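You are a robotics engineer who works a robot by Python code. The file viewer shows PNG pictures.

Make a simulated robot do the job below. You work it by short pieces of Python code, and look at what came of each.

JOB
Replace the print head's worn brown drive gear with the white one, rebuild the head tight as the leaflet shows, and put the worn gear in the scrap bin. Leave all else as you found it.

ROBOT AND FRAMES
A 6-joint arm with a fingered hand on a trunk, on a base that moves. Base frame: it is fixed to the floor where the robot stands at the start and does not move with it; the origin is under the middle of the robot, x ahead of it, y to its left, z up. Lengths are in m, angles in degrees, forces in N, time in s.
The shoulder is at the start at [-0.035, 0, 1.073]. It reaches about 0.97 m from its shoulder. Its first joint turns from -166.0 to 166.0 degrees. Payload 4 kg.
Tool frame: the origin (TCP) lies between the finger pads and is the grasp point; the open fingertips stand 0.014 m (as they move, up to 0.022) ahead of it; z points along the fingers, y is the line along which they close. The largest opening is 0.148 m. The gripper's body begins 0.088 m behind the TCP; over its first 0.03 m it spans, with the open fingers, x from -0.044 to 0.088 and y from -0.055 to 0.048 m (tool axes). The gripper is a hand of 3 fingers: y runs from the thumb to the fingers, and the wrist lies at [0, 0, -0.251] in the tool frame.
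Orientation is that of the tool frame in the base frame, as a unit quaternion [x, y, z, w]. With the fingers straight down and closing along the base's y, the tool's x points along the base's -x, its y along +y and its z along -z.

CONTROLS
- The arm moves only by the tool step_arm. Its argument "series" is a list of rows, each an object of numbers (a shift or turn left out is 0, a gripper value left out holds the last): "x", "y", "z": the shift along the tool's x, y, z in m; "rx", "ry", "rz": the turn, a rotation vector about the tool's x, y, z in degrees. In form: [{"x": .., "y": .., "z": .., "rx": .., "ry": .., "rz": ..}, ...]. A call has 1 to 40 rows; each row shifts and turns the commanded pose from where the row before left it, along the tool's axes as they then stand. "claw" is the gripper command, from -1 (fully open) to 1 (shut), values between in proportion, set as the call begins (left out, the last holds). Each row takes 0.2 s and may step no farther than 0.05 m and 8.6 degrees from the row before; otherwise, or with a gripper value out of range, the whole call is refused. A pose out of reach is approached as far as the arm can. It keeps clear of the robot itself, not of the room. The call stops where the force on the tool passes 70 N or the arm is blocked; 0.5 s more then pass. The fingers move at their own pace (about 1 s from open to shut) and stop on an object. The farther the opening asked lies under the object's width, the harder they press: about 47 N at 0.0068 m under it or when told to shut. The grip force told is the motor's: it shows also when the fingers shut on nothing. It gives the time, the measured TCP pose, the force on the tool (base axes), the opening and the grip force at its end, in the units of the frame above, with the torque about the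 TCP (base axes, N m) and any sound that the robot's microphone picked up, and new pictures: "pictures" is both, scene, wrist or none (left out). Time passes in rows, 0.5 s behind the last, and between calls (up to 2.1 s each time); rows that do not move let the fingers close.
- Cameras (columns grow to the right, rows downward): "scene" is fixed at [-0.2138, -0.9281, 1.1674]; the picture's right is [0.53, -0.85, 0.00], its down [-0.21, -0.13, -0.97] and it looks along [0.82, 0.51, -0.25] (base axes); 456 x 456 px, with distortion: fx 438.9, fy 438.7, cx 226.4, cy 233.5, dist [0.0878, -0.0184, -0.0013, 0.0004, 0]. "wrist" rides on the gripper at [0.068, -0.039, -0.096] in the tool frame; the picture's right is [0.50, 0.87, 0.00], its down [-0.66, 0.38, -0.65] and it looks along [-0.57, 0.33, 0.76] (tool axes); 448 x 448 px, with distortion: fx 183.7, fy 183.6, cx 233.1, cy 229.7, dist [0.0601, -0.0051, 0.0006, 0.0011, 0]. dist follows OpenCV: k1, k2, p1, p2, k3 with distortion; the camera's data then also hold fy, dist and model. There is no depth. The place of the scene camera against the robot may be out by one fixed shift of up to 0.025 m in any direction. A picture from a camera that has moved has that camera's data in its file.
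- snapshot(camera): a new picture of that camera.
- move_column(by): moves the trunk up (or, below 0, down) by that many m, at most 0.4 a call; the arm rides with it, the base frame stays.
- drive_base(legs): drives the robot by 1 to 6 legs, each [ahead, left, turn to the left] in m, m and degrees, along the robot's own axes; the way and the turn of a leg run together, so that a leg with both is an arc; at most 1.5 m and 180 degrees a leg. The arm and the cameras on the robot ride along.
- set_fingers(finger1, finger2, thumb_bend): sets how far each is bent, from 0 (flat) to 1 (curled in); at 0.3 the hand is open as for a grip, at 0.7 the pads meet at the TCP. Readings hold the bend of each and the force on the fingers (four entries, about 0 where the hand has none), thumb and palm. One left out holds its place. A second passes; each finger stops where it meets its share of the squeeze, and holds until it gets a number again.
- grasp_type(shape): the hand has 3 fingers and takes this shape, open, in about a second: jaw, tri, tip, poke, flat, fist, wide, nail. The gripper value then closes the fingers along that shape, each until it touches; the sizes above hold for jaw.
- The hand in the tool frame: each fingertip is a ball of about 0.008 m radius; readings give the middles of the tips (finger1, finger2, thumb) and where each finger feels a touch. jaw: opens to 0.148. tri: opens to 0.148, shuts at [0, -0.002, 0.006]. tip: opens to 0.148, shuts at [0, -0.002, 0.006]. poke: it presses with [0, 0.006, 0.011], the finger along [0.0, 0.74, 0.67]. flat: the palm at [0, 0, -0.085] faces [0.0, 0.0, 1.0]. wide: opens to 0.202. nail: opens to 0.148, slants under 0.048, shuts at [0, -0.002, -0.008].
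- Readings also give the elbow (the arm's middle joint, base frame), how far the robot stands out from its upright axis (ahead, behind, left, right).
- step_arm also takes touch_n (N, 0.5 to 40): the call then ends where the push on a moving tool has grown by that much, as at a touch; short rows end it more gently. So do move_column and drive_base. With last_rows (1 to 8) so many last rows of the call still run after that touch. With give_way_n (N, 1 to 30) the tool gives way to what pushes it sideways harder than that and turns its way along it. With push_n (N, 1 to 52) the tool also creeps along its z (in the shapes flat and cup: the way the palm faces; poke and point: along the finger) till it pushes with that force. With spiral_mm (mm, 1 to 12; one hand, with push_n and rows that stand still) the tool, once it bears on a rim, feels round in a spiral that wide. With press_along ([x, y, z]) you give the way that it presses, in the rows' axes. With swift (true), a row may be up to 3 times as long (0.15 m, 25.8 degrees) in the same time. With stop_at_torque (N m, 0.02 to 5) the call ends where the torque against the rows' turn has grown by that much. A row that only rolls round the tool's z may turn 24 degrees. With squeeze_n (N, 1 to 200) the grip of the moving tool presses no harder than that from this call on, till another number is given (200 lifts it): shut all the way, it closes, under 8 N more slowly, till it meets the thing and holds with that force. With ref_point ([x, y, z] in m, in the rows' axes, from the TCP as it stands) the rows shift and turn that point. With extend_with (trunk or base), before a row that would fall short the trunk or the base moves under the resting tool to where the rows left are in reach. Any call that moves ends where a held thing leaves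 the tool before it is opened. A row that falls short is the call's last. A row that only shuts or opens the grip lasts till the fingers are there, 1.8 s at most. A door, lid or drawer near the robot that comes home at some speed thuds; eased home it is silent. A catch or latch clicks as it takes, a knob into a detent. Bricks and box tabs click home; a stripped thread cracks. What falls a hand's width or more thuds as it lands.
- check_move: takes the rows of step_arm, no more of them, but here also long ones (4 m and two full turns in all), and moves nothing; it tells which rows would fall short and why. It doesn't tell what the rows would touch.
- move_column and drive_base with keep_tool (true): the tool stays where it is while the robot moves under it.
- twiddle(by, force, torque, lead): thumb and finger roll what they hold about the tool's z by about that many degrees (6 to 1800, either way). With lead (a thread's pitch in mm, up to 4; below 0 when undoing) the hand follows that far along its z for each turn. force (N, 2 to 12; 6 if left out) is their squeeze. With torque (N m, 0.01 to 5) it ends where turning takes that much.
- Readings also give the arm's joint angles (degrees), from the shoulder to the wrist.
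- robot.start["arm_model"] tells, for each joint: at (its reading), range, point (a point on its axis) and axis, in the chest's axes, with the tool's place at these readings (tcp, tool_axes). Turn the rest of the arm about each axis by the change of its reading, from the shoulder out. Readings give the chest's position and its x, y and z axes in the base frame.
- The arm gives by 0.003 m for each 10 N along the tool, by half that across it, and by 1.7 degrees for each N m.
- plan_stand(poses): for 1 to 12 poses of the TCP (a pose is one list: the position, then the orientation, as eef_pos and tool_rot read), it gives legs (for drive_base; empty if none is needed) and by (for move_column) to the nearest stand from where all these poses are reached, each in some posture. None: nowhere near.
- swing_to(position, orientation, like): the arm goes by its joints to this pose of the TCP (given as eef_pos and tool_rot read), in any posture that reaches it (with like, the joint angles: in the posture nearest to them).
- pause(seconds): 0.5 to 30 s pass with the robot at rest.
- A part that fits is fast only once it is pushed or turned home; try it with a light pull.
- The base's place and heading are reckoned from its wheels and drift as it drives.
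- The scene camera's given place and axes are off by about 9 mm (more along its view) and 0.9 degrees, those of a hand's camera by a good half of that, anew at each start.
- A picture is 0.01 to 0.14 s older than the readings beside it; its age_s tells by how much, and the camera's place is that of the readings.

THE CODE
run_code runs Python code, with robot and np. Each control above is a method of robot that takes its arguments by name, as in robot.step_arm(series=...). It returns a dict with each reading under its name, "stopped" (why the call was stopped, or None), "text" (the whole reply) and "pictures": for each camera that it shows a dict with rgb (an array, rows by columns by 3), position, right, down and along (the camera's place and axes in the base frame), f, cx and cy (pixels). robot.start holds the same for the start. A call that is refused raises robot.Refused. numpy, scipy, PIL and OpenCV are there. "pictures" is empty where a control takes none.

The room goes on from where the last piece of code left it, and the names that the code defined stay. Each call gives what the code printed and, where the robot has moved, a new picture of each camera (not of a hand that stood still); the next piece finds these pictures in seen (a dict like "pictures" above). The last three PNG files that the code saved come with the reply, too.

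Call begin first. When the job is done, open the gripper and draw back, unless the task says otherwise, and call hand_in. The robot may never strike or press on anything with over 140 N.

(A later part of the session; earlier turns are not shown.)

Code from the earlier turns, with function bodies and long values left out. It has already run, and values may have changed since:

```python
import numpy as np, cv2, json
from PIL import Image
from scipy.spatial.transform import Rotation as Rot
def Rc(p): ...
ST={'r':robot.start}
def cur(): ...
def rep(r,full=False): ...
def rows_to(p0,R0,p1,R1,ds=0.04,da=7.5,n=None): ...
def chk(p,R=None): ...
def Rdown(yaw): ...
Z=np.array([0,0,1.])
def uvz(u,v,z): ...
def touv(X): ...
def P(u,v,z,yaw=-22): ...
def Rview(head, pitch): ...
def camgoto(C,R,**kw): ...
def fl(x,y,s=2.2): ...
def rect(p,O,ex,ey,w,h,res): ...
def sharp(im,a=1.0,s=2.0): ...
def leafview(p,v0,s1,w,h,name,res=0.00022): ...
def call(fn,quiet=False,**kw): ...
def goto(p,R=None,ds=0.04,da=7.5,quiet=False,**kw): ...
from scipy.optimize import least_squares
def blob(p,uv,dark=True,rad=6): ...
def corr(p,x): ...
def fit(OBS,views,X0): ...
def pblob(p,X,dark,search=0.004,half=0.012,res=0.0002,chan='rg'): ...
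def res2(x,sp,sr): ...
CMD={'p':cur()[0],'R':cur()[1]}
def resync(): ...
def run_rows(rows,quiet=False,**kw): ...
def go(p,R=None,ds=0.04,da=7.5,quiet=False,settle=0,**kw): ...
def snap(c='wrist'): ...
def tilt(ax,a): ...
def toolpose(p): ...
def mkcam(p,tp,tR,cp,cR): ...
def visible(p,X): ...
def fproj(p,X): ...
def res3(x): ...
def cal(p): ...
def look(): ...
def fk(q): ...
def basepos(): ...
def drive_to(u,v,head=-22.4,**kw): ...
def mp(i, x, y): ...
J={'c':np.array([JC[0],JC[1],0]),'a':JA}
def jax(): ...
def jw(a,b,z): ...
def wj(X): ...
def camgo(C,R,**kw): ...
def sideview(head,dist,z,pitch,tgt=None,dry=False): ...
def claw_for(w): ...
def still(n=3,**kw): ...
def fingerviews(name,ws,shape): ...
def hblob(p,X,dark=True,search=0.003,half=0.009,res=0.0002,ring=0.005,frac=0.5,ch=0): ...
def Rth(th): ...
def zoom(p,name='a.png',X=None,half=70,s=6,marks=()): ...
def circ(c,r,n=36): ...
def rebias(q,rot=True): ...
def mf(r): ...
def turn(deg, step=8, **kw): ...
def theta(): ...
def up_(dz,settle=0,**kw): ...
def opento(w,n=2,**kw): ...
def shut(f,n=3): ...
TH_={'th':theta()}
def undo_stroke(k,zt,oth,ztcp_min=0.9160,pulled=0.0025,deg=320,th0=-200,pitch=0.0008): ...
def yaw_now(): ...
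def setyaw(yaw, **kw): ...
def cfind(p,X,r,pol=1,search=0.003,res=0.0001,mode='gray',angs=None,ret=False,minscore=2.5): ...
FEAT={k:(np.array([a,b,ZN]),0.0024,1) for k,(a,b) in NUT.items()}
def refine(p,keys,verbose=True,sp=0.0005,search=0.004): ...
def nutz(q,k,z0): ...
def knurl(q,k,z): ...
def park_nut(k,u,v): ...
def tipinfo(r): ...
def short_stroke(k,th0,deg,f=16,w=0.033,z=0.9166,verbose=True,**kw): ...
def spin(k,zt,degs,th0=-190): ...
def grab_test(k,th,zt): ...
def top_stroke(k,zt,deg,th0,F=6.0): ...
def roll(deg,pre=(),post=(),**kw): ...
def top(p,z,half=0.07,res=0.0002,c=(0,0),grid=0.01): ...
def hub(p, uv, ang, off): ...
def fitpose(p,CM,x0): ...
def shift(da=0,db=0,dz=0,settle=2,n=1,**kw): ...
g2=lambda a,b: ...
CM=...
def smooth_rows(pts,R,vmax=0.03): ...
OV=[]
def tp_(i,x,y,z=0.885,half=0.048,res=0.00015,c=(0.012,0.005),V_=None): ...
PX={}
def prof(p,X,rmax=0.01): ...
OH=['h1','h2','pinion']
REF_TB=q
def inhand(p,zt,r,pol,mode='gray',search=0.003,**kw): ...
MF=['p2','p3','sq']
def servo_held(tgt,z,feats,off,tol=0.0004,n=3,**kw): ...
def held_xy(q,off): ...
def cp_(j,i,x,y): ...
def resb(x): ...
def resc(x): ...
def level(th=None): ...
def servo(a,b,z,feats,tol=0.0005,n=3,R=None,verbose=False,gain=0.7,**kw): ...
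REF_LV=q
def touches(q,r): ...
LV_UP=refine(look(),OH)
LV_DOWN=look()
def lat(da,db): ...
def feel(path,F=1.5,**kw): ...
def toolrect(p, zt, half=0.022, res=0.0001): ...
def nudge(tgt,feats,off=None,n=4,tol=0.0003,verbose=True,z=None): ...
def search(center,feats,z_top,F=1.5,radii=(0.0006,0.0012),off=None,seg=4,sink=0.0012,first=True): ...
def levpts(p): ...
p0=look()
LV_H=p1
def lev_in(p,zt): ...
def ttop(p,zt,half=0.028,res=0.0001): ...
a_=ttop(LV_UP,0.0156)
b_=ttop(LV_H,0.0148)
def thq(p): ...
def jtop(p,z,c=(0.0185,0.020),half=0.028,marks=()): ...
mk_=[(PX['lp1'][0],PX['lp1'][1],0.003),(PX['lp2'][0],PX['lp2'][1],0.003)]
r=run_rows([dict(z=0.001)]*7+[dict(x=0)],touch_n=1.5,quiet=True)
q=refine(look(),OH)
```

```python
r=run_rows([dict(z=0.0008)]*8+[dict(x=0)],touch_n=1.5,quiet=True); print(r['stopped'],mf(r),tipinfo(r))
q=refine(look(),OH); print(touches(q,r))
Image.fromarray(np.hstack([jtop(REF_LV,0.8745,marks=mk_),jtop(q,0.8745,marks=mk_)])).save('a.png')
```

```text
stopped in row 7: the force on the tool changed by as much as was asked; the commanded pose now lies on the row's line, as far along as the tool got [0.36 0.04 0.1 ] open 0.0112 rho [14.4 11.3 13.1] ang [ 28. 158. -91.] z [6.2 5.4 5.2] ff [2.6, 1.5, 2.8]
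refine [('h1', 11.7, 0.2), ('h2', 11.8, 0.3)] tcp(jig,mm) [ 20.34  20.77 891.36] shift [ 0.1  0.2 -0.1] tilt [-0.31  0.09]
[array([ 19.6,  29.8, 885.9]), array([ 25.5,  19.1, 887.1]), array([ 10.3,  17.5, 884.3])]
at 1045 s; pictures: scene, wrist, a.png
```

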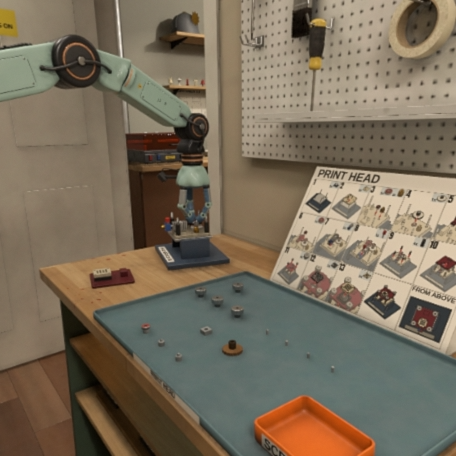

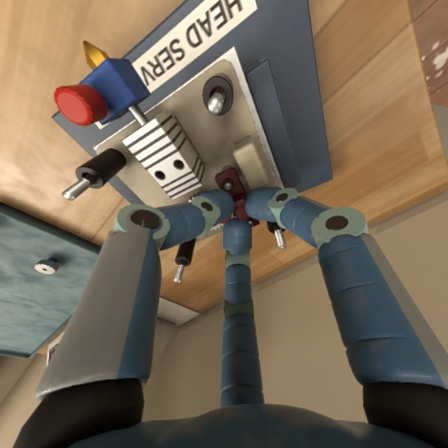

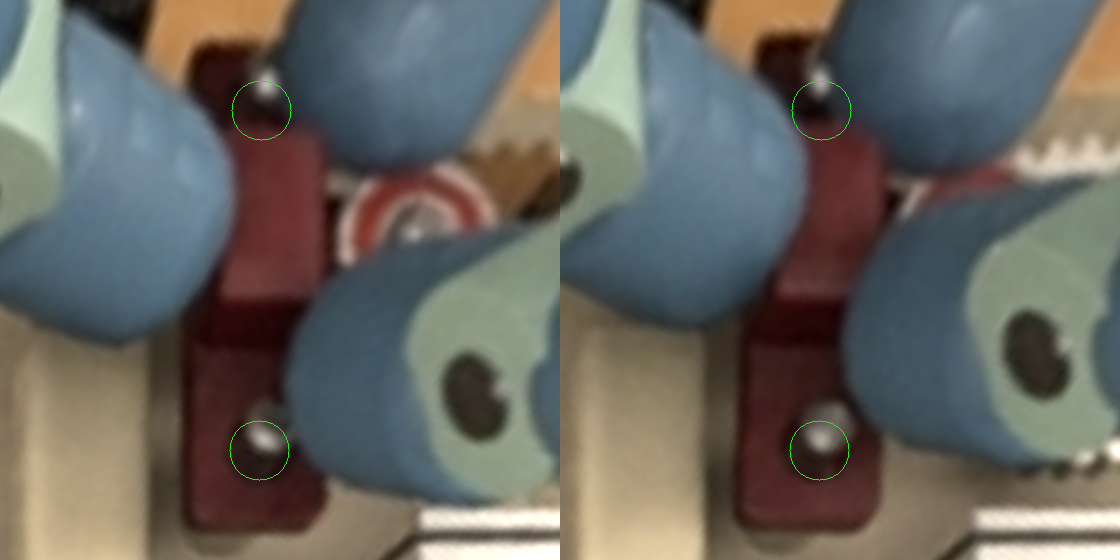

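```python
r=opento(0.021,3); print(tipinfo(r),mf(r))
r=run_rows([dict(z=-0.002)]*5+[dict(x=0)],touch_n=2,quiet=True); print(tipinfo(r),mf(r),r['stopped'])
r=run_rows([dict(z=-0.015)]*2+[dict(x=0)],quiet=True); opento(0.07,3)
OVl=list(OV.values()) if isinstance(OV,dict) else OV
print([round(thq(p),1) for p in OVl])
ims=[]
for i in (0,1):
    th=round(thq(OVl[i])); th=th-360 if th>130 else th
    r=roll(th-TH_['th'],quiet=True,post=[dict(x=0)]); w=wj(OVl[i]['tp'])
    q=refine(look(),OH,verbose=False); rebias(q,rot=False)
    q=servo(*w,OH,n=2)
    ims.append(np.hstack([top(p,0.8745,half=0.03,res=0.0001,c=(0.018,0.012),grid=0.01) for p in (OVl[i],q)]))
Image.fromarray(np.vstack(ims)).save('a.png')
```

```text
open 0.0195 rho [17.8 18.5 18.1] ang [ 30. 149. -91.] z [6.2 5.4 6.5] ff [0.1, 0.0, 0.1] [ 0.35 -0.26  0.38]
open 0.0206 rho [17.8 18.5 19.3] ang [ 30. 149. -91.] z [6.2 5.4 6.2] ff [0.1, 0.1, 0.0] [ 0.41 -0.18 -0.1 ] None
[90.1, -0.0, -90.1, 180.0]
servo err mm [ 0.03 -0.53 -0.43] tilt [0.37 0.01] nf 3 
servo err mm [ 0.14  0.37 -0.25] tilt [ 0.12 -0.11] nf 3
at 1056 s; pictures: scene, wrist, a.png
```

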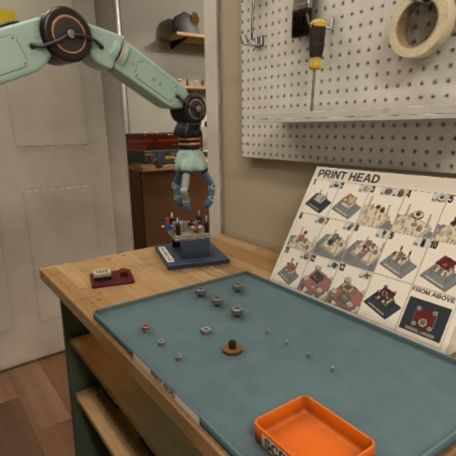

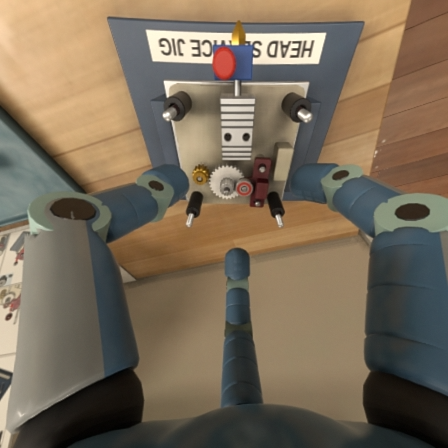

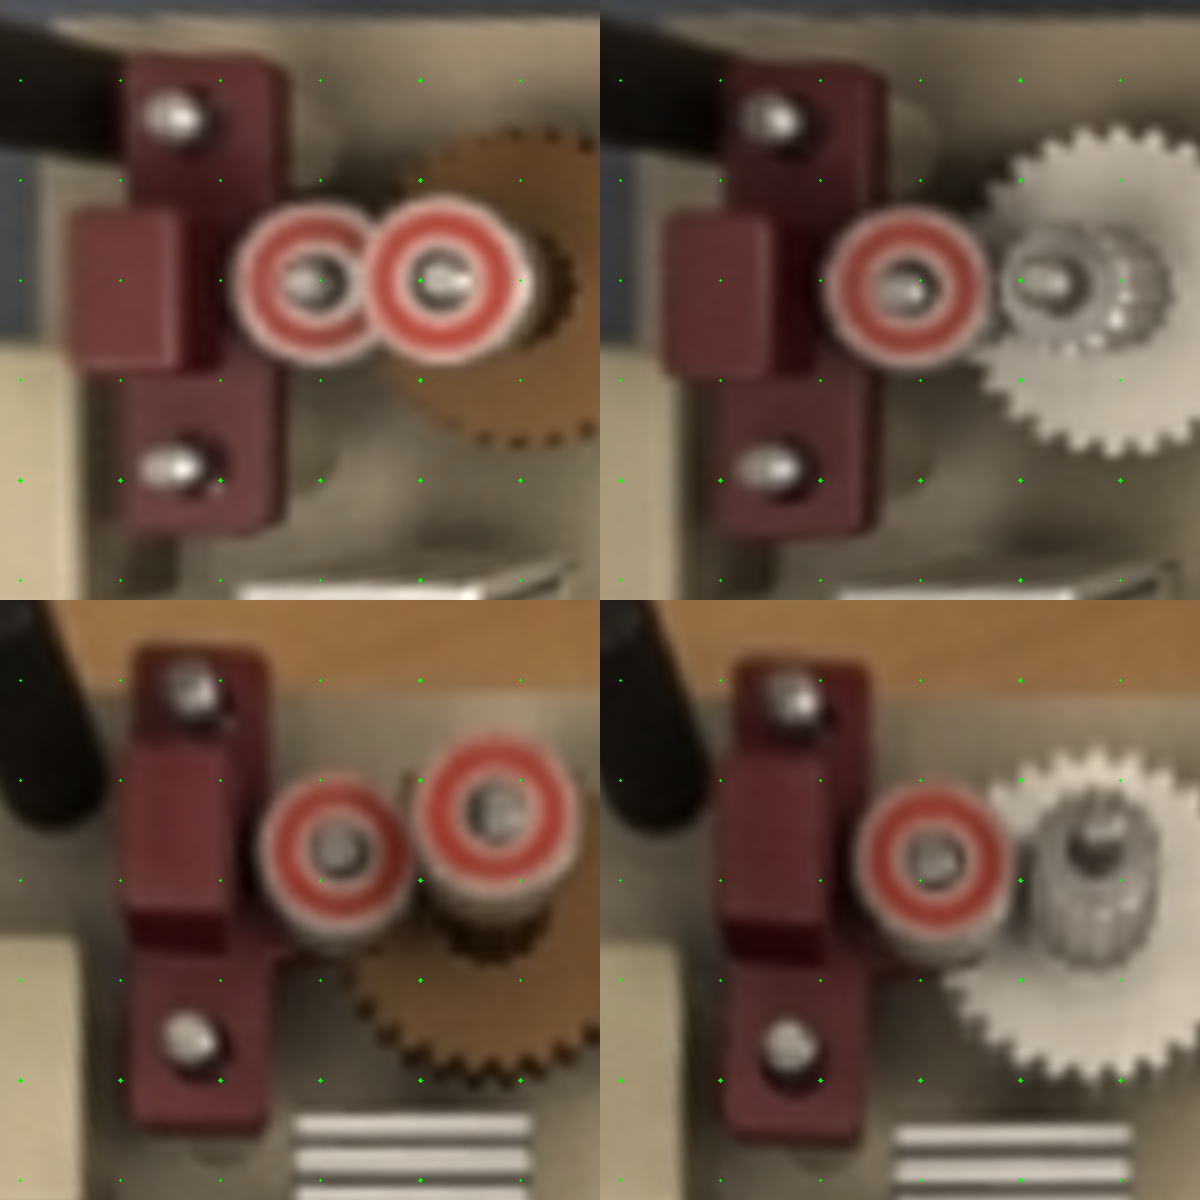

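```python
r=go(jw(0.011,0.0,0.955),CMD['R'],quiet=True); r=roll(30-TH_['th'],quiet=True)
P1=jw(*FEAT['p1'][0]); print(touv(P1))
r=run_rows(smooth_rows([CMD['p'],P1*[1,1,0]+[0,0,0.955],P1*[1,1,0]+[0,0,0.825]],CMD['R'],vmax=0.04)+[dict(x=0)]*2,claw=claw_for(0.04),quiet=True)
q=refine(look(),MF); Y,sc=cfind(q,P1*[1,1,0]+[0,0,0.798],0.0063,-1,mode='red',search=0.004,ret=True); print((wj(Y)*1000).round(2),sc, FEAT['p1'][0]*1000)
zoom(q,'a.png',X=P1,half=50,s=7,marks=[circ(Y,0.0063)])
```

```text
[ 0.4708 -0.2505  0.7928]
refine [('p2', 4.4, 0.1), ('p3', 5.8, 0.1)] tcp(jig,mm) [-188.1  -434.73  823.78] shift [-0.3 -0.7  0.4] tilt [0.18 0.04]
[-188.31 -433.99  798.  ] 4.747121334075928 [-188.7095 -434.9932  792.8323]
at 1062 s; pictures: scene, wrist, a.png
```

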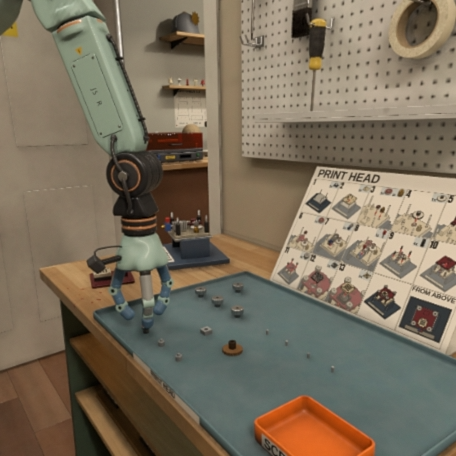

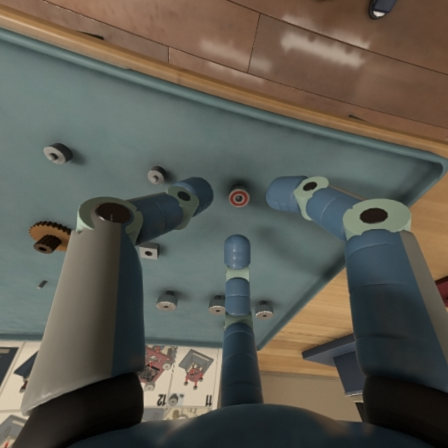

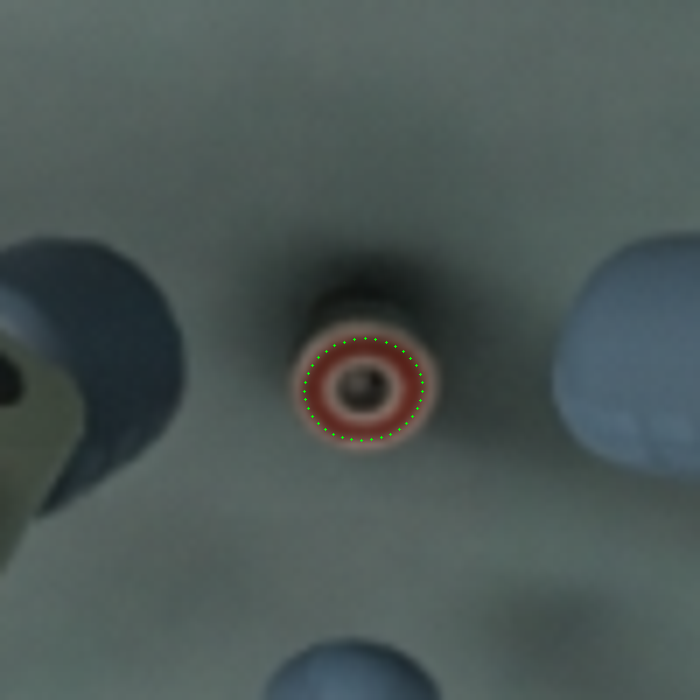

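```python
FEAT['tb']=(np.array([-0.1885,-0.4343,0.7983]),0.0063,-1,'red')
rebias(q,rot=False); opento(0.025,3)
q=servo(-0.1885,-0.4343,0.812,['tb']+MF,n=2,tol=0.0004)
q=servo(-0.1885,-0.4343,0.8015,['tb']+MF,n=3,tol=0.0004,touch_n=2)
print(mf(ST['r']),tipinfo(ST['r']), inhand(q,0.0034,0.0063,-1,'red'))
ims=[zoom(REF_TB,None,half=40,s=6),zoom(q,None,half=40,s=6)]
Image.fromarray(np.hstack(ims)).save('a.png'); print(inhand(REF_TB,0.0034,0.0063,-1,'red'))
```

```text
servo err mm [-0.59 -0.15  0.03] tilt [0.19 0.01] nf 3 
servo err mm [-0.59 -0.14  0.27] tilt [0.2  0.08] nf 3 
[-0.11 -0.25 -0.07] open 0.0260 rho [19.7 20.8 20.7] ang [ 32. 147. -90.] z [6.1 5.9 4.7] ff [0.1, 0.0, 0.0] (array([-0.0005,  0.0002,  0.0034]), 4.9)
(array([-0.0003,  0.0003,  0.0034]), 4.7)
at 1067 s; pictures: scene, wrist, a.png
```

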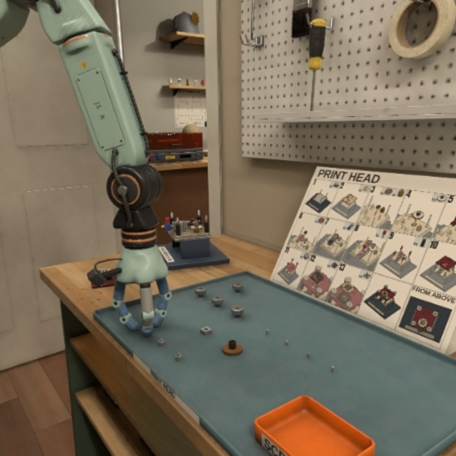

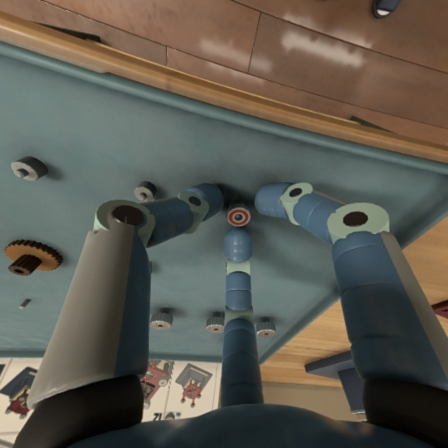

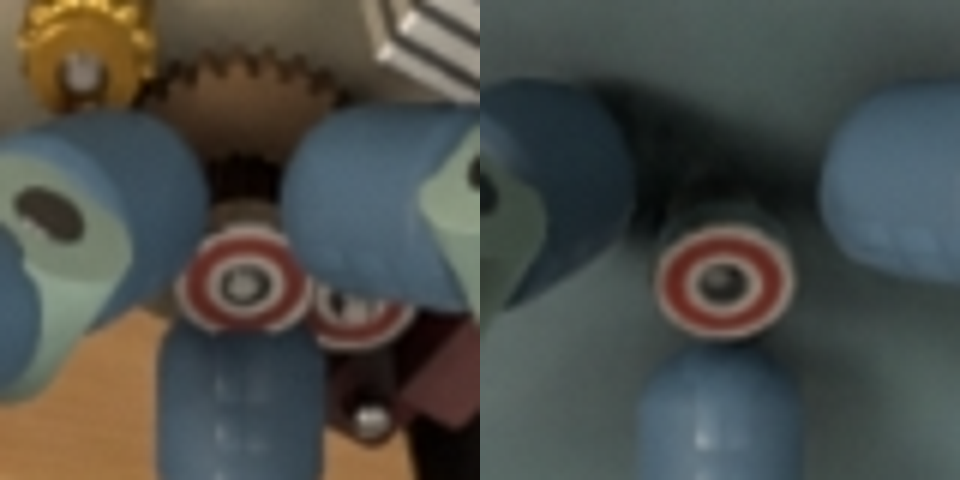

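```python
r=shut(4,5); print(tipinfo(r),mf(r)); p0=look(); print(inhand(p0,0.0034,0.0063,-1,'red'))
r=run_rows([dict(z=-0.0015)]*6+[dict(x=0)],touch_n=2,quiet=True); print(tipinfo(r),mf(r),r['stopped'])
r=run_rows([dict(z=-0.008)]*2+[dict(x=0)]*2,quiet=True); p1=look(); print(tipinfo(r),inhand(p1,0.0034,0.0063,-1,'red'))
Image.fromarray(np.hstack([zoom(p,None,half=40,s=6) for p in (REF_TB,p0,p1)])).save('a.png')
```

```text
open 0.0123 rho [12.8 14.4 14.6] ang [ 30. 150. -94.] z [7.  5.5 6.1] ff [4.0, 4.2, 3.5] [0.48 0.16 0.  ]
(array([-0.    , -0.0006,  0.0034]), 4.9)
open 0.0125 rho [12.8 13.3 14.6] ang [ 29. 153. -94.] z [5.9 4.6 6.1] ff [3.9, 3.7, 3.5] [-0.13  0.15 -0.1 ] None
open 0.0125 rho [12.8 13.3 14.6] ang [ 29. 153. -94.] z [5.9 4.6 6.1] ff [3.8, 3.6, 3.6] (array([ 0.0001, -0.0006,  0.0034]), 4.7)
at 1071 s; pictures: scene, wrist, a.png
```

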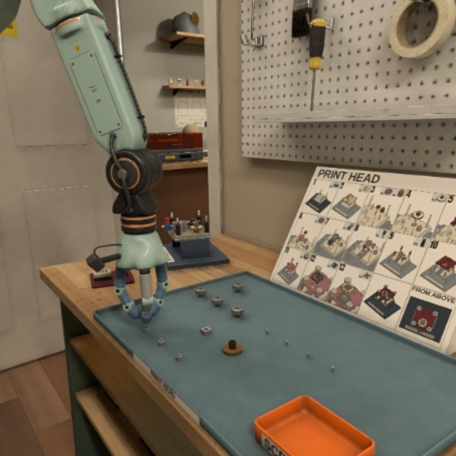

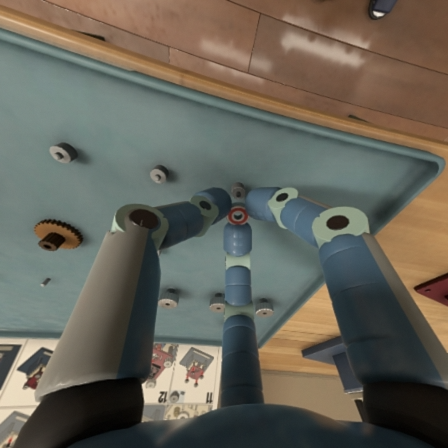

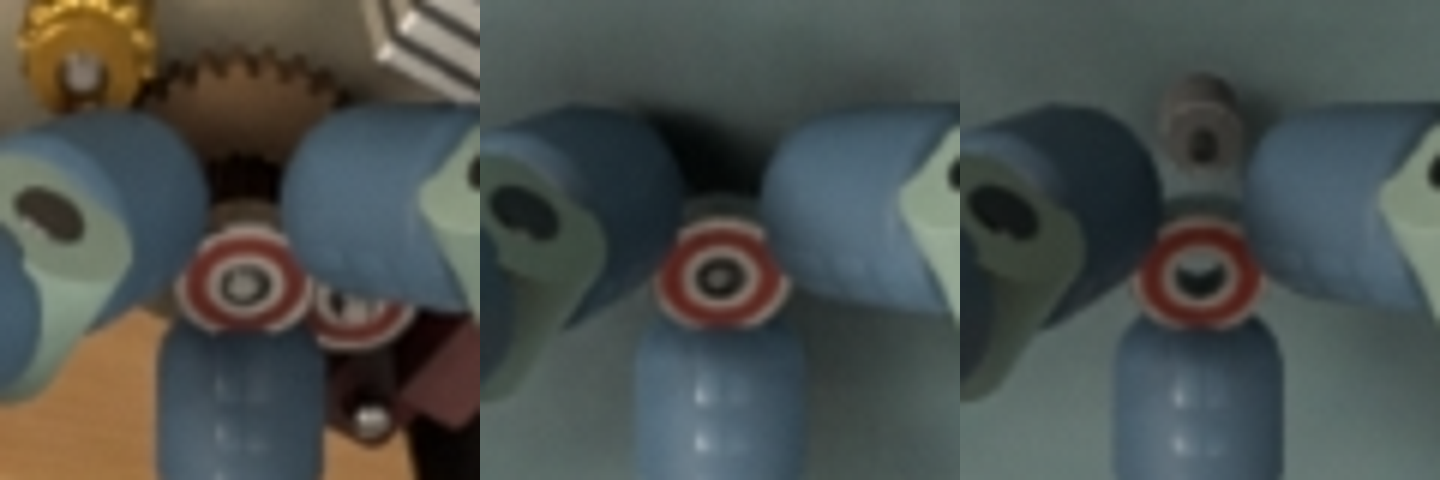

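```python
off=(0.0001,-0.0006); print(held_xy(REF_TB,(-0.0003,0.0003))*1000)
TGB=np.array([0.01935,-0.0077])
r=run_rows(smooth_rows([CMD['p'],CMD['p']*[1,1,0]+[0,0,0.945],jw(*TGB,0.945),jw(*TGB,0.92)],CMD['R'],vmax=0.035)+[dict(x=0)]*2,quiet=True)
o,sc=inhand(look(),0.0034,0.0063,-1,'red'); print(tipinfo(r),o,sc); off=o[:2]
q=servo_held(TGB,0.908,OH,off,n=2)
# pin tip as seen now
zoom(q,'b.png',half=45,s=7,marks=[circ(jw(*TGB,0.886),0.0015,12),circ(jw(*TGB,0.881),0.006)])
q=servo_held(TGB,0.8965,OH,off,n=2,touch_n=1.5)
q=nudge(TGB,OH,off,n=3)
zoom(q,'a.png',half=45,s=7,marks=[circ(jw(*TGB,0.886),0.0015,12)])
```

```text
[20.6365 -7.2259]
open 0.0118 rho [12.8 14.  14.6] ang [ 29. 151. -94.] z [5.9 5.7 6.1] ff [2.7, 2.3, 2.7] [ 0.0001 -0.0009  0.0034] 4.6
servo err mm [-0.3  -0.05  0.91] tilt [0.25 0.  ] nf 3 
servo err mm [-0.21  0.4  -0.73] tilt [0.16 0.06] nf 3 
  err [ 0.18 -0.46] z 895.7 nf 3
  err [ 0.14 -0.38] z 895.7 nf 3
  err [ 0.19 -0.36] z 895.8 nf 3
at 1082 s; pictures: scene, wrist, b.png, a.png
```

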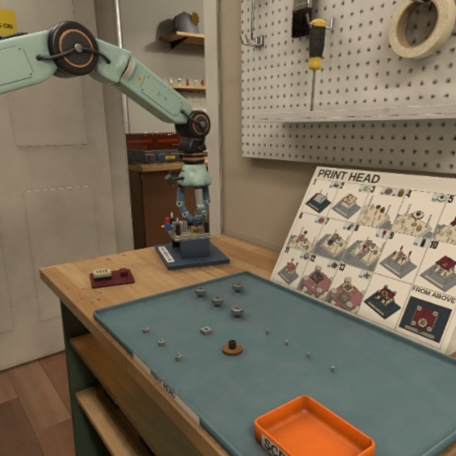

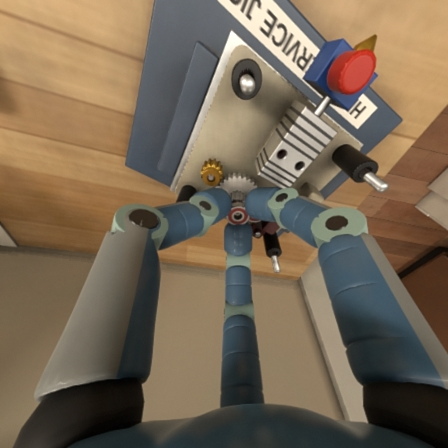

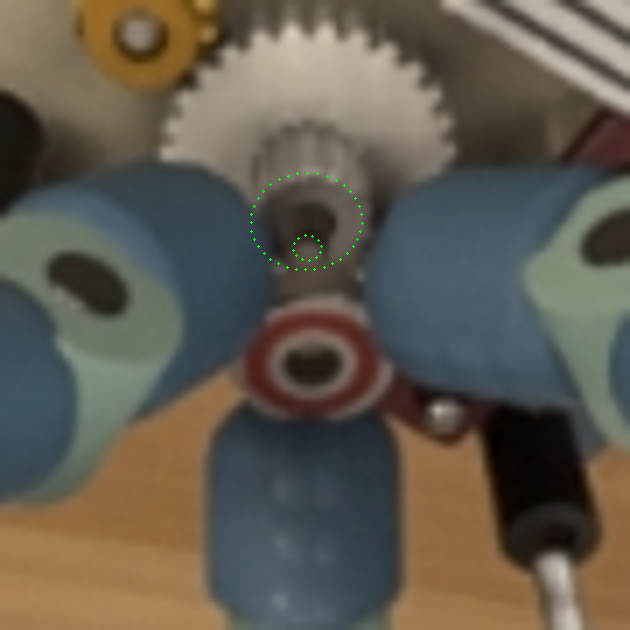

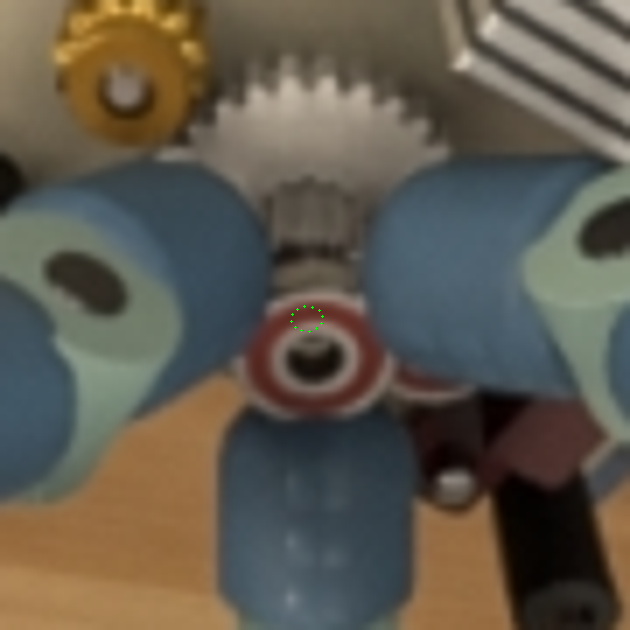

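```python
r=run_rows([dict(z=0.0008)]*8+[dict(x=0)],touch_n=1.2,quiet=True); print(r['stopped'],mf(r),tipinfo(r))
q=refine(look(),OH); print(touches(q,r),inhand(q,0.0034,0.0063,-1,'red'))
Image.fromarray(np.hstack([zoom(p,None,half=40,s=7) for p in (REF_TB,q)])).save('a.png')
```

```text
stopped in row 6: the force on the tool changed by as much as was asked; the commanded pose now lies on the row's line, as far along as the tool got [-0.09  0.58 -0.2 ] open 0.0120 rho [12.6 13.5 14.2] ang [ 29. 152. -90.] z [5.9 5.8 6. ] ff [3.3, 2.8, 2.8]
refine [('h1', 10.8, 0.2), ('h2', 11.0, 0.0), ('pinion', 5.7, 0.2)] tcp(jig,mm) [ 19.31  -6.84 893.  ] shift [ 0.7 -0.2 -0.7] tilt [0.18 0.04]
[array([ 13.2,  -3.2, 886.2]), array([ 26.4,  -3.3, 886.6]), array([ 18.1, -15.1, 886.9])] (array([-0.0001, -0.0004,  0.0034]), 4.5)
at 1083 s; pictures: scene, wrist, a.png
```

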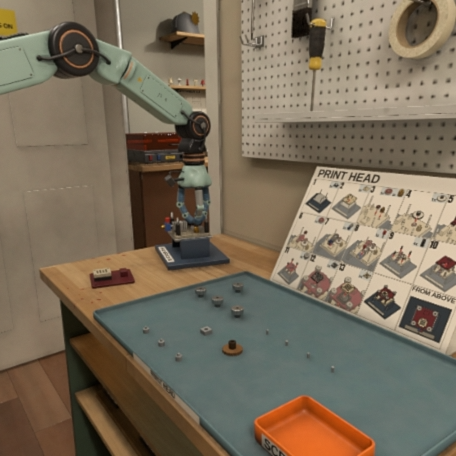

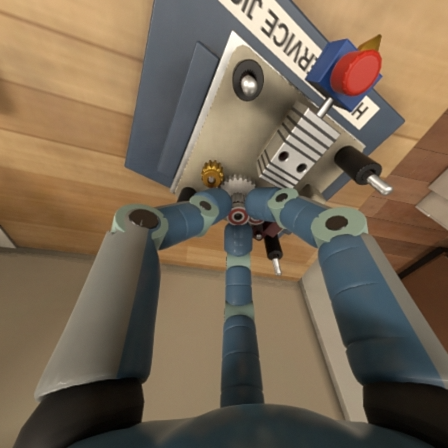

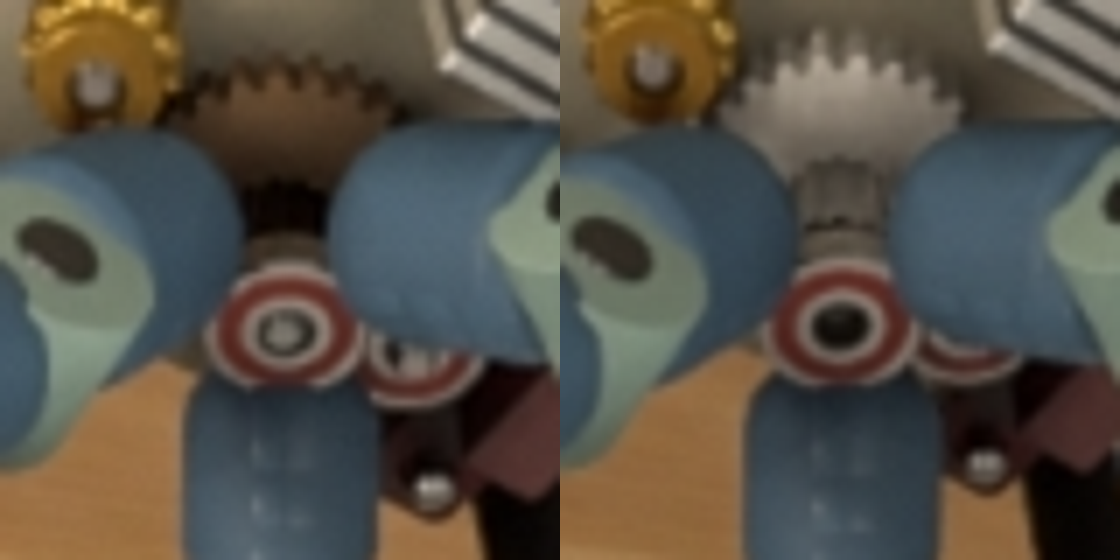

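```python
r=feel([[0,0],[0,0],[0.0002,0],[0.0003,0],[0.0003,0]],F=1.5); print(r['stopped'],mf(r),tipinfo(r))
q=refine(look(),OH); print(touches(q,r),inhand(q,0.0034,0.0063,-1,'red'))
Image.fromarray(np.hstack([zoom(p,None,half=40,s=7) for p in (REF_TB,q)])).save('a.png')
```

```text
None [ 0.58  1.01 -0.5 ] open 0.0117 rho [12.6 12.7 15.5] ang [ 29. 155. -91.] z [5.9 6.2 6.7] ff [2.8, 3.2, 2.9]
refine [('h1', 11.2, 0.2), ('h2', 11.1, 0.0), ('pinion', 5.9, 0.3)] tcp(jig,mm) [ 19.56  -6.58 890.86] shift [ 0.8  0.  -1.7] tilt [ 0.22 -0.01]
[array([ 13.8,  -4.3, 884.9]), array([ 26.3,  -4.1, 884.7]), array([ 18.6, -15.6, 884.9])] (array([-0.0002, -0.0011,  0.0034]), 4.9)
at 1085 s; pictures: scene, wrist, a.png
```

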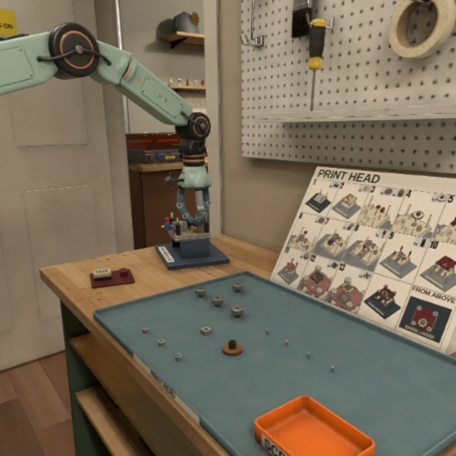

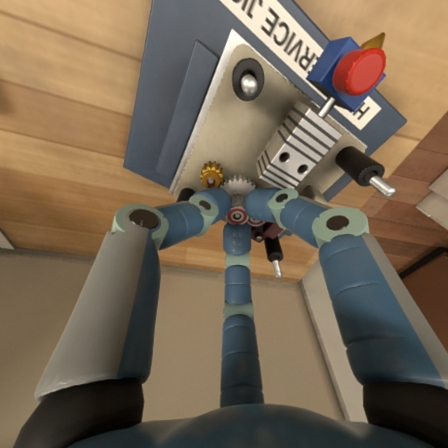

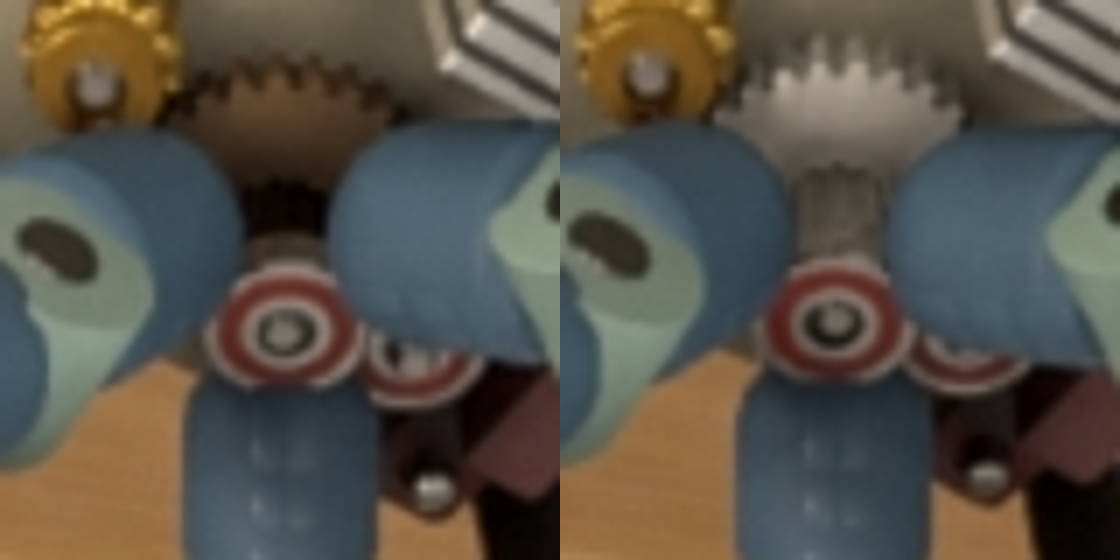

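```python
r=shift(0,-0.0004,0,settle=1)
r=run_rows([dict(z=0.0005)]*4+[dict(x=0)],touch_n=1.5,quiet=True); print(r['stopped'],mf(r),tipinfo(r))
q=refine(look(),OH)
r=opento(0.0195,3); print(tipinfo(r),mf(r))
r=run_rows([dict(z=-0.002)]*5+[dict(x=0)],touch_n=2,quiet=True); print(tipinfo(r),mf(r),r['stopped'])
r=run_rows([dict(z=-0.015)]*2+[dict(x=0)],quiet=True); opento(0.07,3)
ims=[]; NV=[]
for i in (0,1):
    th=round(thq(OVl[i])); th=th-360 if th>130 else th
    r=roll(th-TH_['th'],quiet=True,post=[dict(x=0)]); w=wj(OVl[i]['tp'])
    q=refine(look(),OH,verbose=False); rebias(q,rot=False)
    q=servo(*w,OH,n=2); NV.append(q)
    ims.append(np.hstack([top(p,0.8862,half=0.03,res=0.0001,c=(0.016,0.002),grid=0.01) for p in (OVl[i],q)]))
    for p in (OVl[i],q): print([ (wj(cfind(p,jw(*FEAT[k][0]),0.0063,-1,mode='red'))*1000).round(2) for k in ('topB','idl')])
Image.fromarray(np.vstack(ims)).save('a.png')
```

```text
None [ 0.69  1.36 -0.3 ] open 0.0112 rho [11.  12.4 12.9] ang [ 27. 153. -89.] z [5.1 5.5 5.1] ff [2.0, 2.2, 1.3]
refine [('h1', 11.3, 0.1), ('h2', 11.3, 0.1), ('pinion', 6.0, 0.8)] tcp(jig,mm) [ 19.19  -7.28 889.13] shift [ 0.7  0.7 -0.5] tilt [0.25 0.08]
open 0.0188 rho [17.2 17.7 18.5] ang [ 27. 149. -91.] z [5.7 6.  6.4] ff [0.5, 0.1, 0.1] [0.21 0.51 0.34]
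open 0.0193 rho [18.6 17.7 18.5] ang [ 30. 149. -91.] z [6.3 6.  6.4] ff [0.1, 0.1, 0.0] [0.15 0.13 0.5 ] None
servo err mm [-0.23 -0.29 -0.94] tilt [0.04 0.19] nf 3 
[array([ 19.48,  -7.46, 886.17]), array([ 19.38,   7.09, 879.6 ])]
[array([ 19.38,  -8.36, 886.17]), array([ 19.38,   8.09, 879.6 ])]
servo err mm [-0.33 -0.73 -0.37] tilt [ 0.19 -0.15] nf 3 
[array([ 19.98,  -7.16, 886.17]), array([ 19.98,   7.79, 879.6 ])]
[array([ 19.48,  -8.46, 886.17]), array([ 19.38,   7.59, 879.6 ])]
at 1097 s; pictures: scene, wrist, a.png
```

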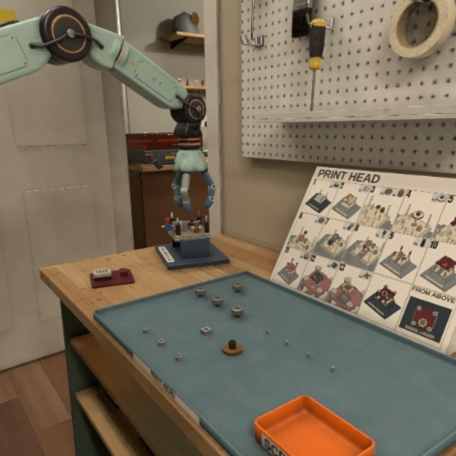

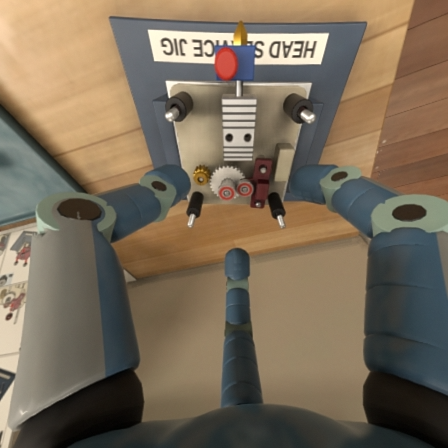

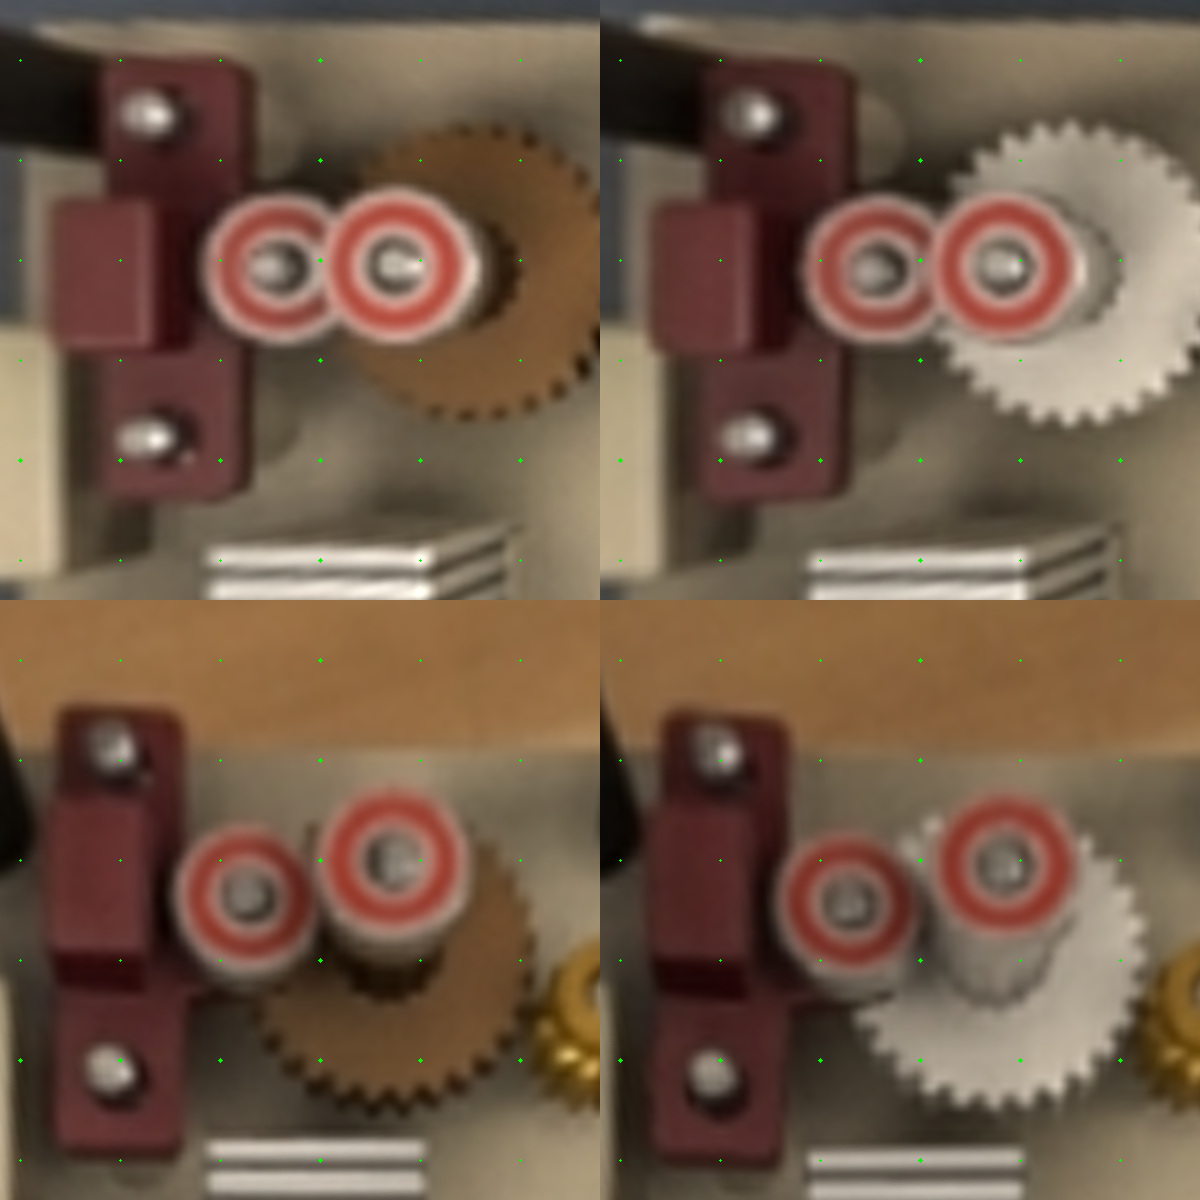

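```python
r=go(jw(0.011,0.0,0.96),CMD['R'],quiet=True)
r=run_rows(smooth_rows([CMD['p'],uvz(0.55,0.06,0.96),uvz(0.55,0.06,0.87)],CMD['R'],vmax=0.04)+[dict(x=0)]*2,claw=claw_for(0.12),quiet=True)
q=look(); c=wj(uvz(0.54,0.06,0)); print(c, TH_, CM)
Image.fromarray(top(q,0.7868,half=0.09,res=0.0002,c=c[:2],grid=0.01)).save('a.png')
CVW=[q]
```

```text
[-0.2168 -0.1181  0.    ] {'th': 0.0} {'hBR': ((0.04, -0.04, 0), (239.27545454545452, 128.36636363636362)), 'hFR': ((-0.04, -0.04, 0), (345.18454545454546, 219.72999999999996)), 'hBL': ((0.04, 0.04, 0), (191.5481818181818, 220.18454545454543)), 'hFL': ((-0.04, 0.04, 0), (249.72999999999996, 298.8209090909091)), 'gBR': ((-0.006, -0.016, 0.0183), (249.72999999999996, 211.5481818181818)), 'gFR': ((-0.038, -0.016, 0.0183), (292.91181818181815, 257.9118181818182)), 'gBL': ((-0.006, 0.016, 0.0183), (222.4572727272727, 247.91181818181815)), 'gFL': ((-0.038, 0.016, 0.0183), (254.72999999999996, 290.18454545454546))}
at 1100 s; pictures: scene, wrist, a.png
```

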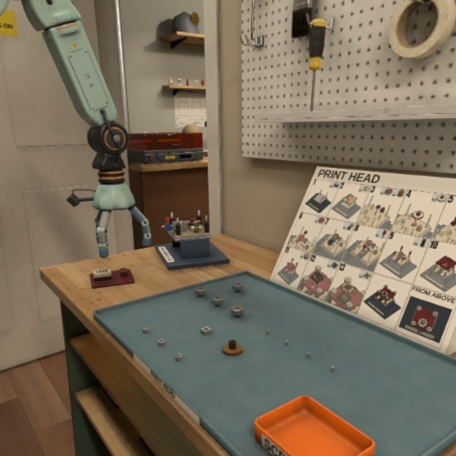

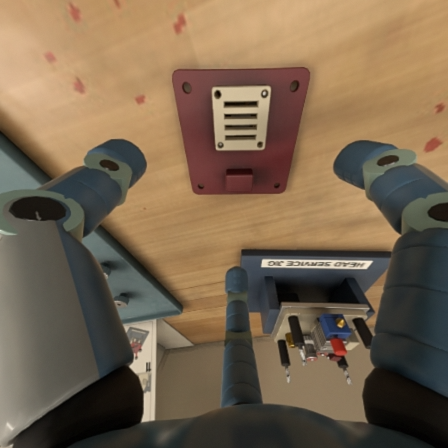

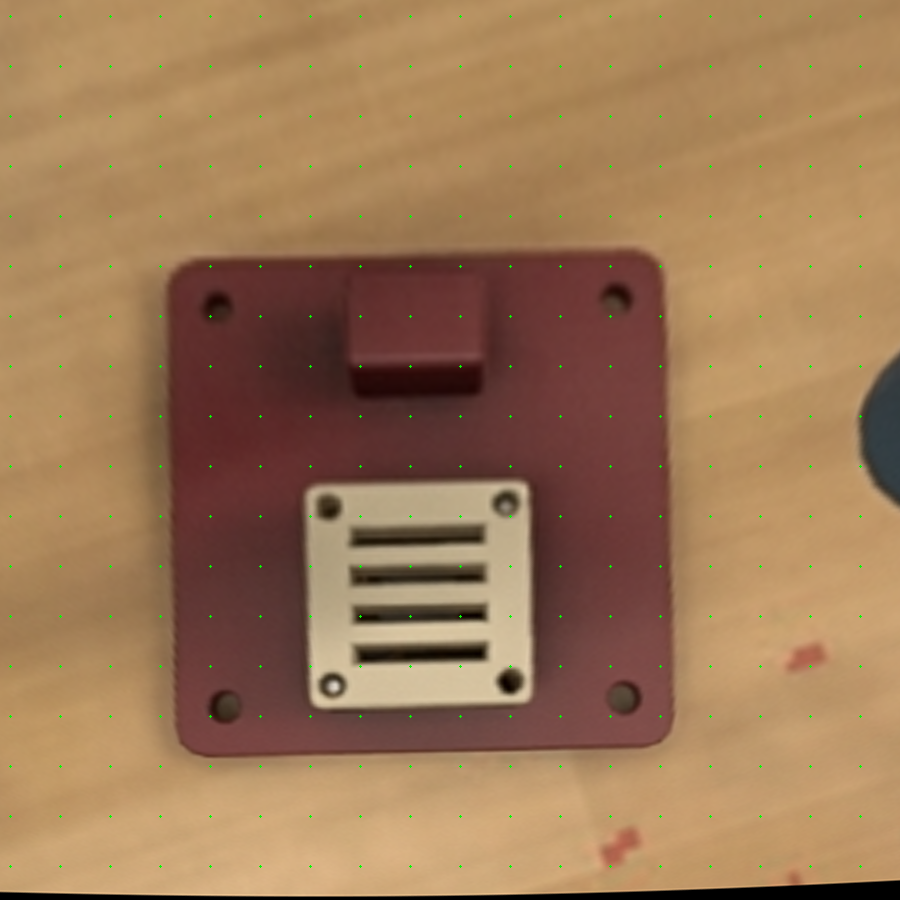

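```python
from scipy.ndimage import map_coordinates
def cov_model(gx=None):
    P=[];N=[];G=[]
    h=0.0497
    for s in np.arange(-0.042,0.0421,0.004):
        for (x,y,nx,ny) in ((h,s,1,0),(-h,s,-1,0),(s,h,0,1),(s,-h,0,-1)): P.append((x,y,0)); N.append((nx,ny,0)); G.append(0)
    for a in (-0.04,0.04):
        for b in (-0.04,0.04):
            for t in np.arange(12)*np.pi/6: P.append((a+0.0031*np.cos(t),b+0.0031*np.sin(t),0)); N.append((np.cos(t),np.sin(t),0)); G.append(1)
    g=[];gn=[]
    for s in np.arange(-0.015,0.0151,0.003):
        for (x,y,nx,ny) in ((0.02,s,1,0),(-0.02,s,-1,0),(s,0.02,0,1),(s,-0.02,0,-1)): g.append((x,y,0)); gn.append((nx,ny,0)); G.append(2)
    g=np.array(g); gx=GX if gx is None else gx; Rg=Rot.from_rotvec([0,0,gx[3]])
    P=np.vstack([P,Rg.apply(g)+gx[:3]]); N=np.vstack([N,Rg.apply(gn)]); return P,N,np.array(G)
GX=np.array([-0.022,0,0.0183,0])
def JW(Y): A,B=jax(); return J['c']*[1,1,1]+Y[...,0:1]*A+Y[...,1:2]*B+Y[...,2:3]*Z
def cW(x,P): return JW(Rot.from_rotvec(x[3:6]).apply(P)+x[:3])
def edge_obs(p,x,rng,groups=(0,1,2)):
    P,N,G=cov_model(); im=cv2.GaussianBlur(p['rgb'].astype(np.float32),(0,0),0.6)
    u=fproj(p,cW(x,P)); T=np.cross([0,0,1],N); t=fproj(p,cW(x,P+T*0.0005))-u; t/=np.linalg.norm(t,axis=1)[:,None]
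    n=np.stack([t[:,1],-t[:,0]],1); n*=np.sign(((fproj(p,cW(x,P+N*0.0005))-u)*n).sum(1))[:,None]
    ss=np.arange(-rng,rng+0.01,0.2); idx=[];ob=[]
    for i in range(len(P)):
        if G[i] not in groups or not(5<u[i,0]<443 and 5<u[i,1]<443): continue
        pr=0
        for o in ((-1,0,1) if G[i]!=1 else (0,)):
            pts=u[i]+ss[:,None]*n[i]+o*t[i]; pr=pr+np.stack([map_coordinates(im[...,c],[pts[:,1],pts[:,0]],order=1) for c in range(3)],1)/(3 if G[i]!=1 else 1)
        # skip finger pixels (blue) on the cover's side of the edge
        side=pr[0] if G[i]!=1 else pr[-1]
        if G[i]!=2 and not side[0]>1.35*side[1]: continue
        if G[i]==2 and not (side[0]>side[2] and side[1]>70): continue
        d=np.gradient(pr,0.2,axis=0); m=np.linalg.norm(d,axis=1); k=int(np.argmax(m))
        if k in (0,len(ss)-1) or m[k]<8: continue
        w=np.clip(m-0.6*m[k],0,None)*(np.abs(ss-ss[k])<1.5); idx.append(i); ob.append(u[i]+n[i]*(w@ss/w.sum()))
    idx=np.array(idx); return idx,np.array(ob),n[idx]
def covfit(p,x0,rngs=(5,3,2.2),flat=False,groups=(0,1,2),verbose=True):
    x=np.array(x0,float); P,N,G=cov_model()
    for rng in rngs:
        idx,ob,n=edge_obs(p,x,rng,groups if rng<4 else tuple(g for g in groups if g!=1))
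        def res(y):
            e=((fproj(p,cW(y,P[idx]))-ob)*n).sum(1)/0.25
            return np.r_[e,(y[3:5]/1e-4 if flat else y[3:5]/0.3)]
        s=least_squares(res,x,loss='cauchy',x_scale=[1e-3]*3+[1e-2]*3); x=s.x
    e=s.fun[:-2]*0.25
    if verbose: print('cover mm',(x[:3]*1000).round(2),'rot(a,b,z) deg',np.degrees(x[3:]).round(2),'n',[int((G[idx]==g).sum()) for g in range(3)],'mad',[round(float(np.median(np.abs(e[G[idx]==g]))),2) if (G[idx]==g).any() else None for g in range(3)])
    return x
def covshow(p,x,name='a.png',half=130,s=4):
    P,N,G=cov_model(); return zoom(p,name,X=cW(x,np.zeros((1,3)))[0],half=half,s=s,marks=[cW(x,P)])
x0=np.array([c[0]-(502-450)*0.0002,c[1]+(450-421)*0.0002,0.7868,0,0,np.radians(1.3)])
xc=covfit(q,x0,groups=(0,1)); xc=covfit(q,xc,groups=(0,1),flat=True); covfit(q,xc); covshow(q,xc,half=90,s=5)
```

```text
cover mm [-227.64 -112.09  787.54] rot(a,b,z) deg [-0.09  0.19  1.25] n [88, 44, 0] mad [0.08, 0.32, None]
cover mm [-227.63 -112.1   787.45] rot(a,b,z) deg [-0.    0.    1.25] n [88, 44, 0] mad [0.09, 0.32, None]
cover mm [-227.6  -112.14  787.44] rot(a,b,z) deg [0.12 0.26 1.26] n [88, 44, 44] mad [0.11, 0.28, 0.14]
at 1100 s; pictures: a.png
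```

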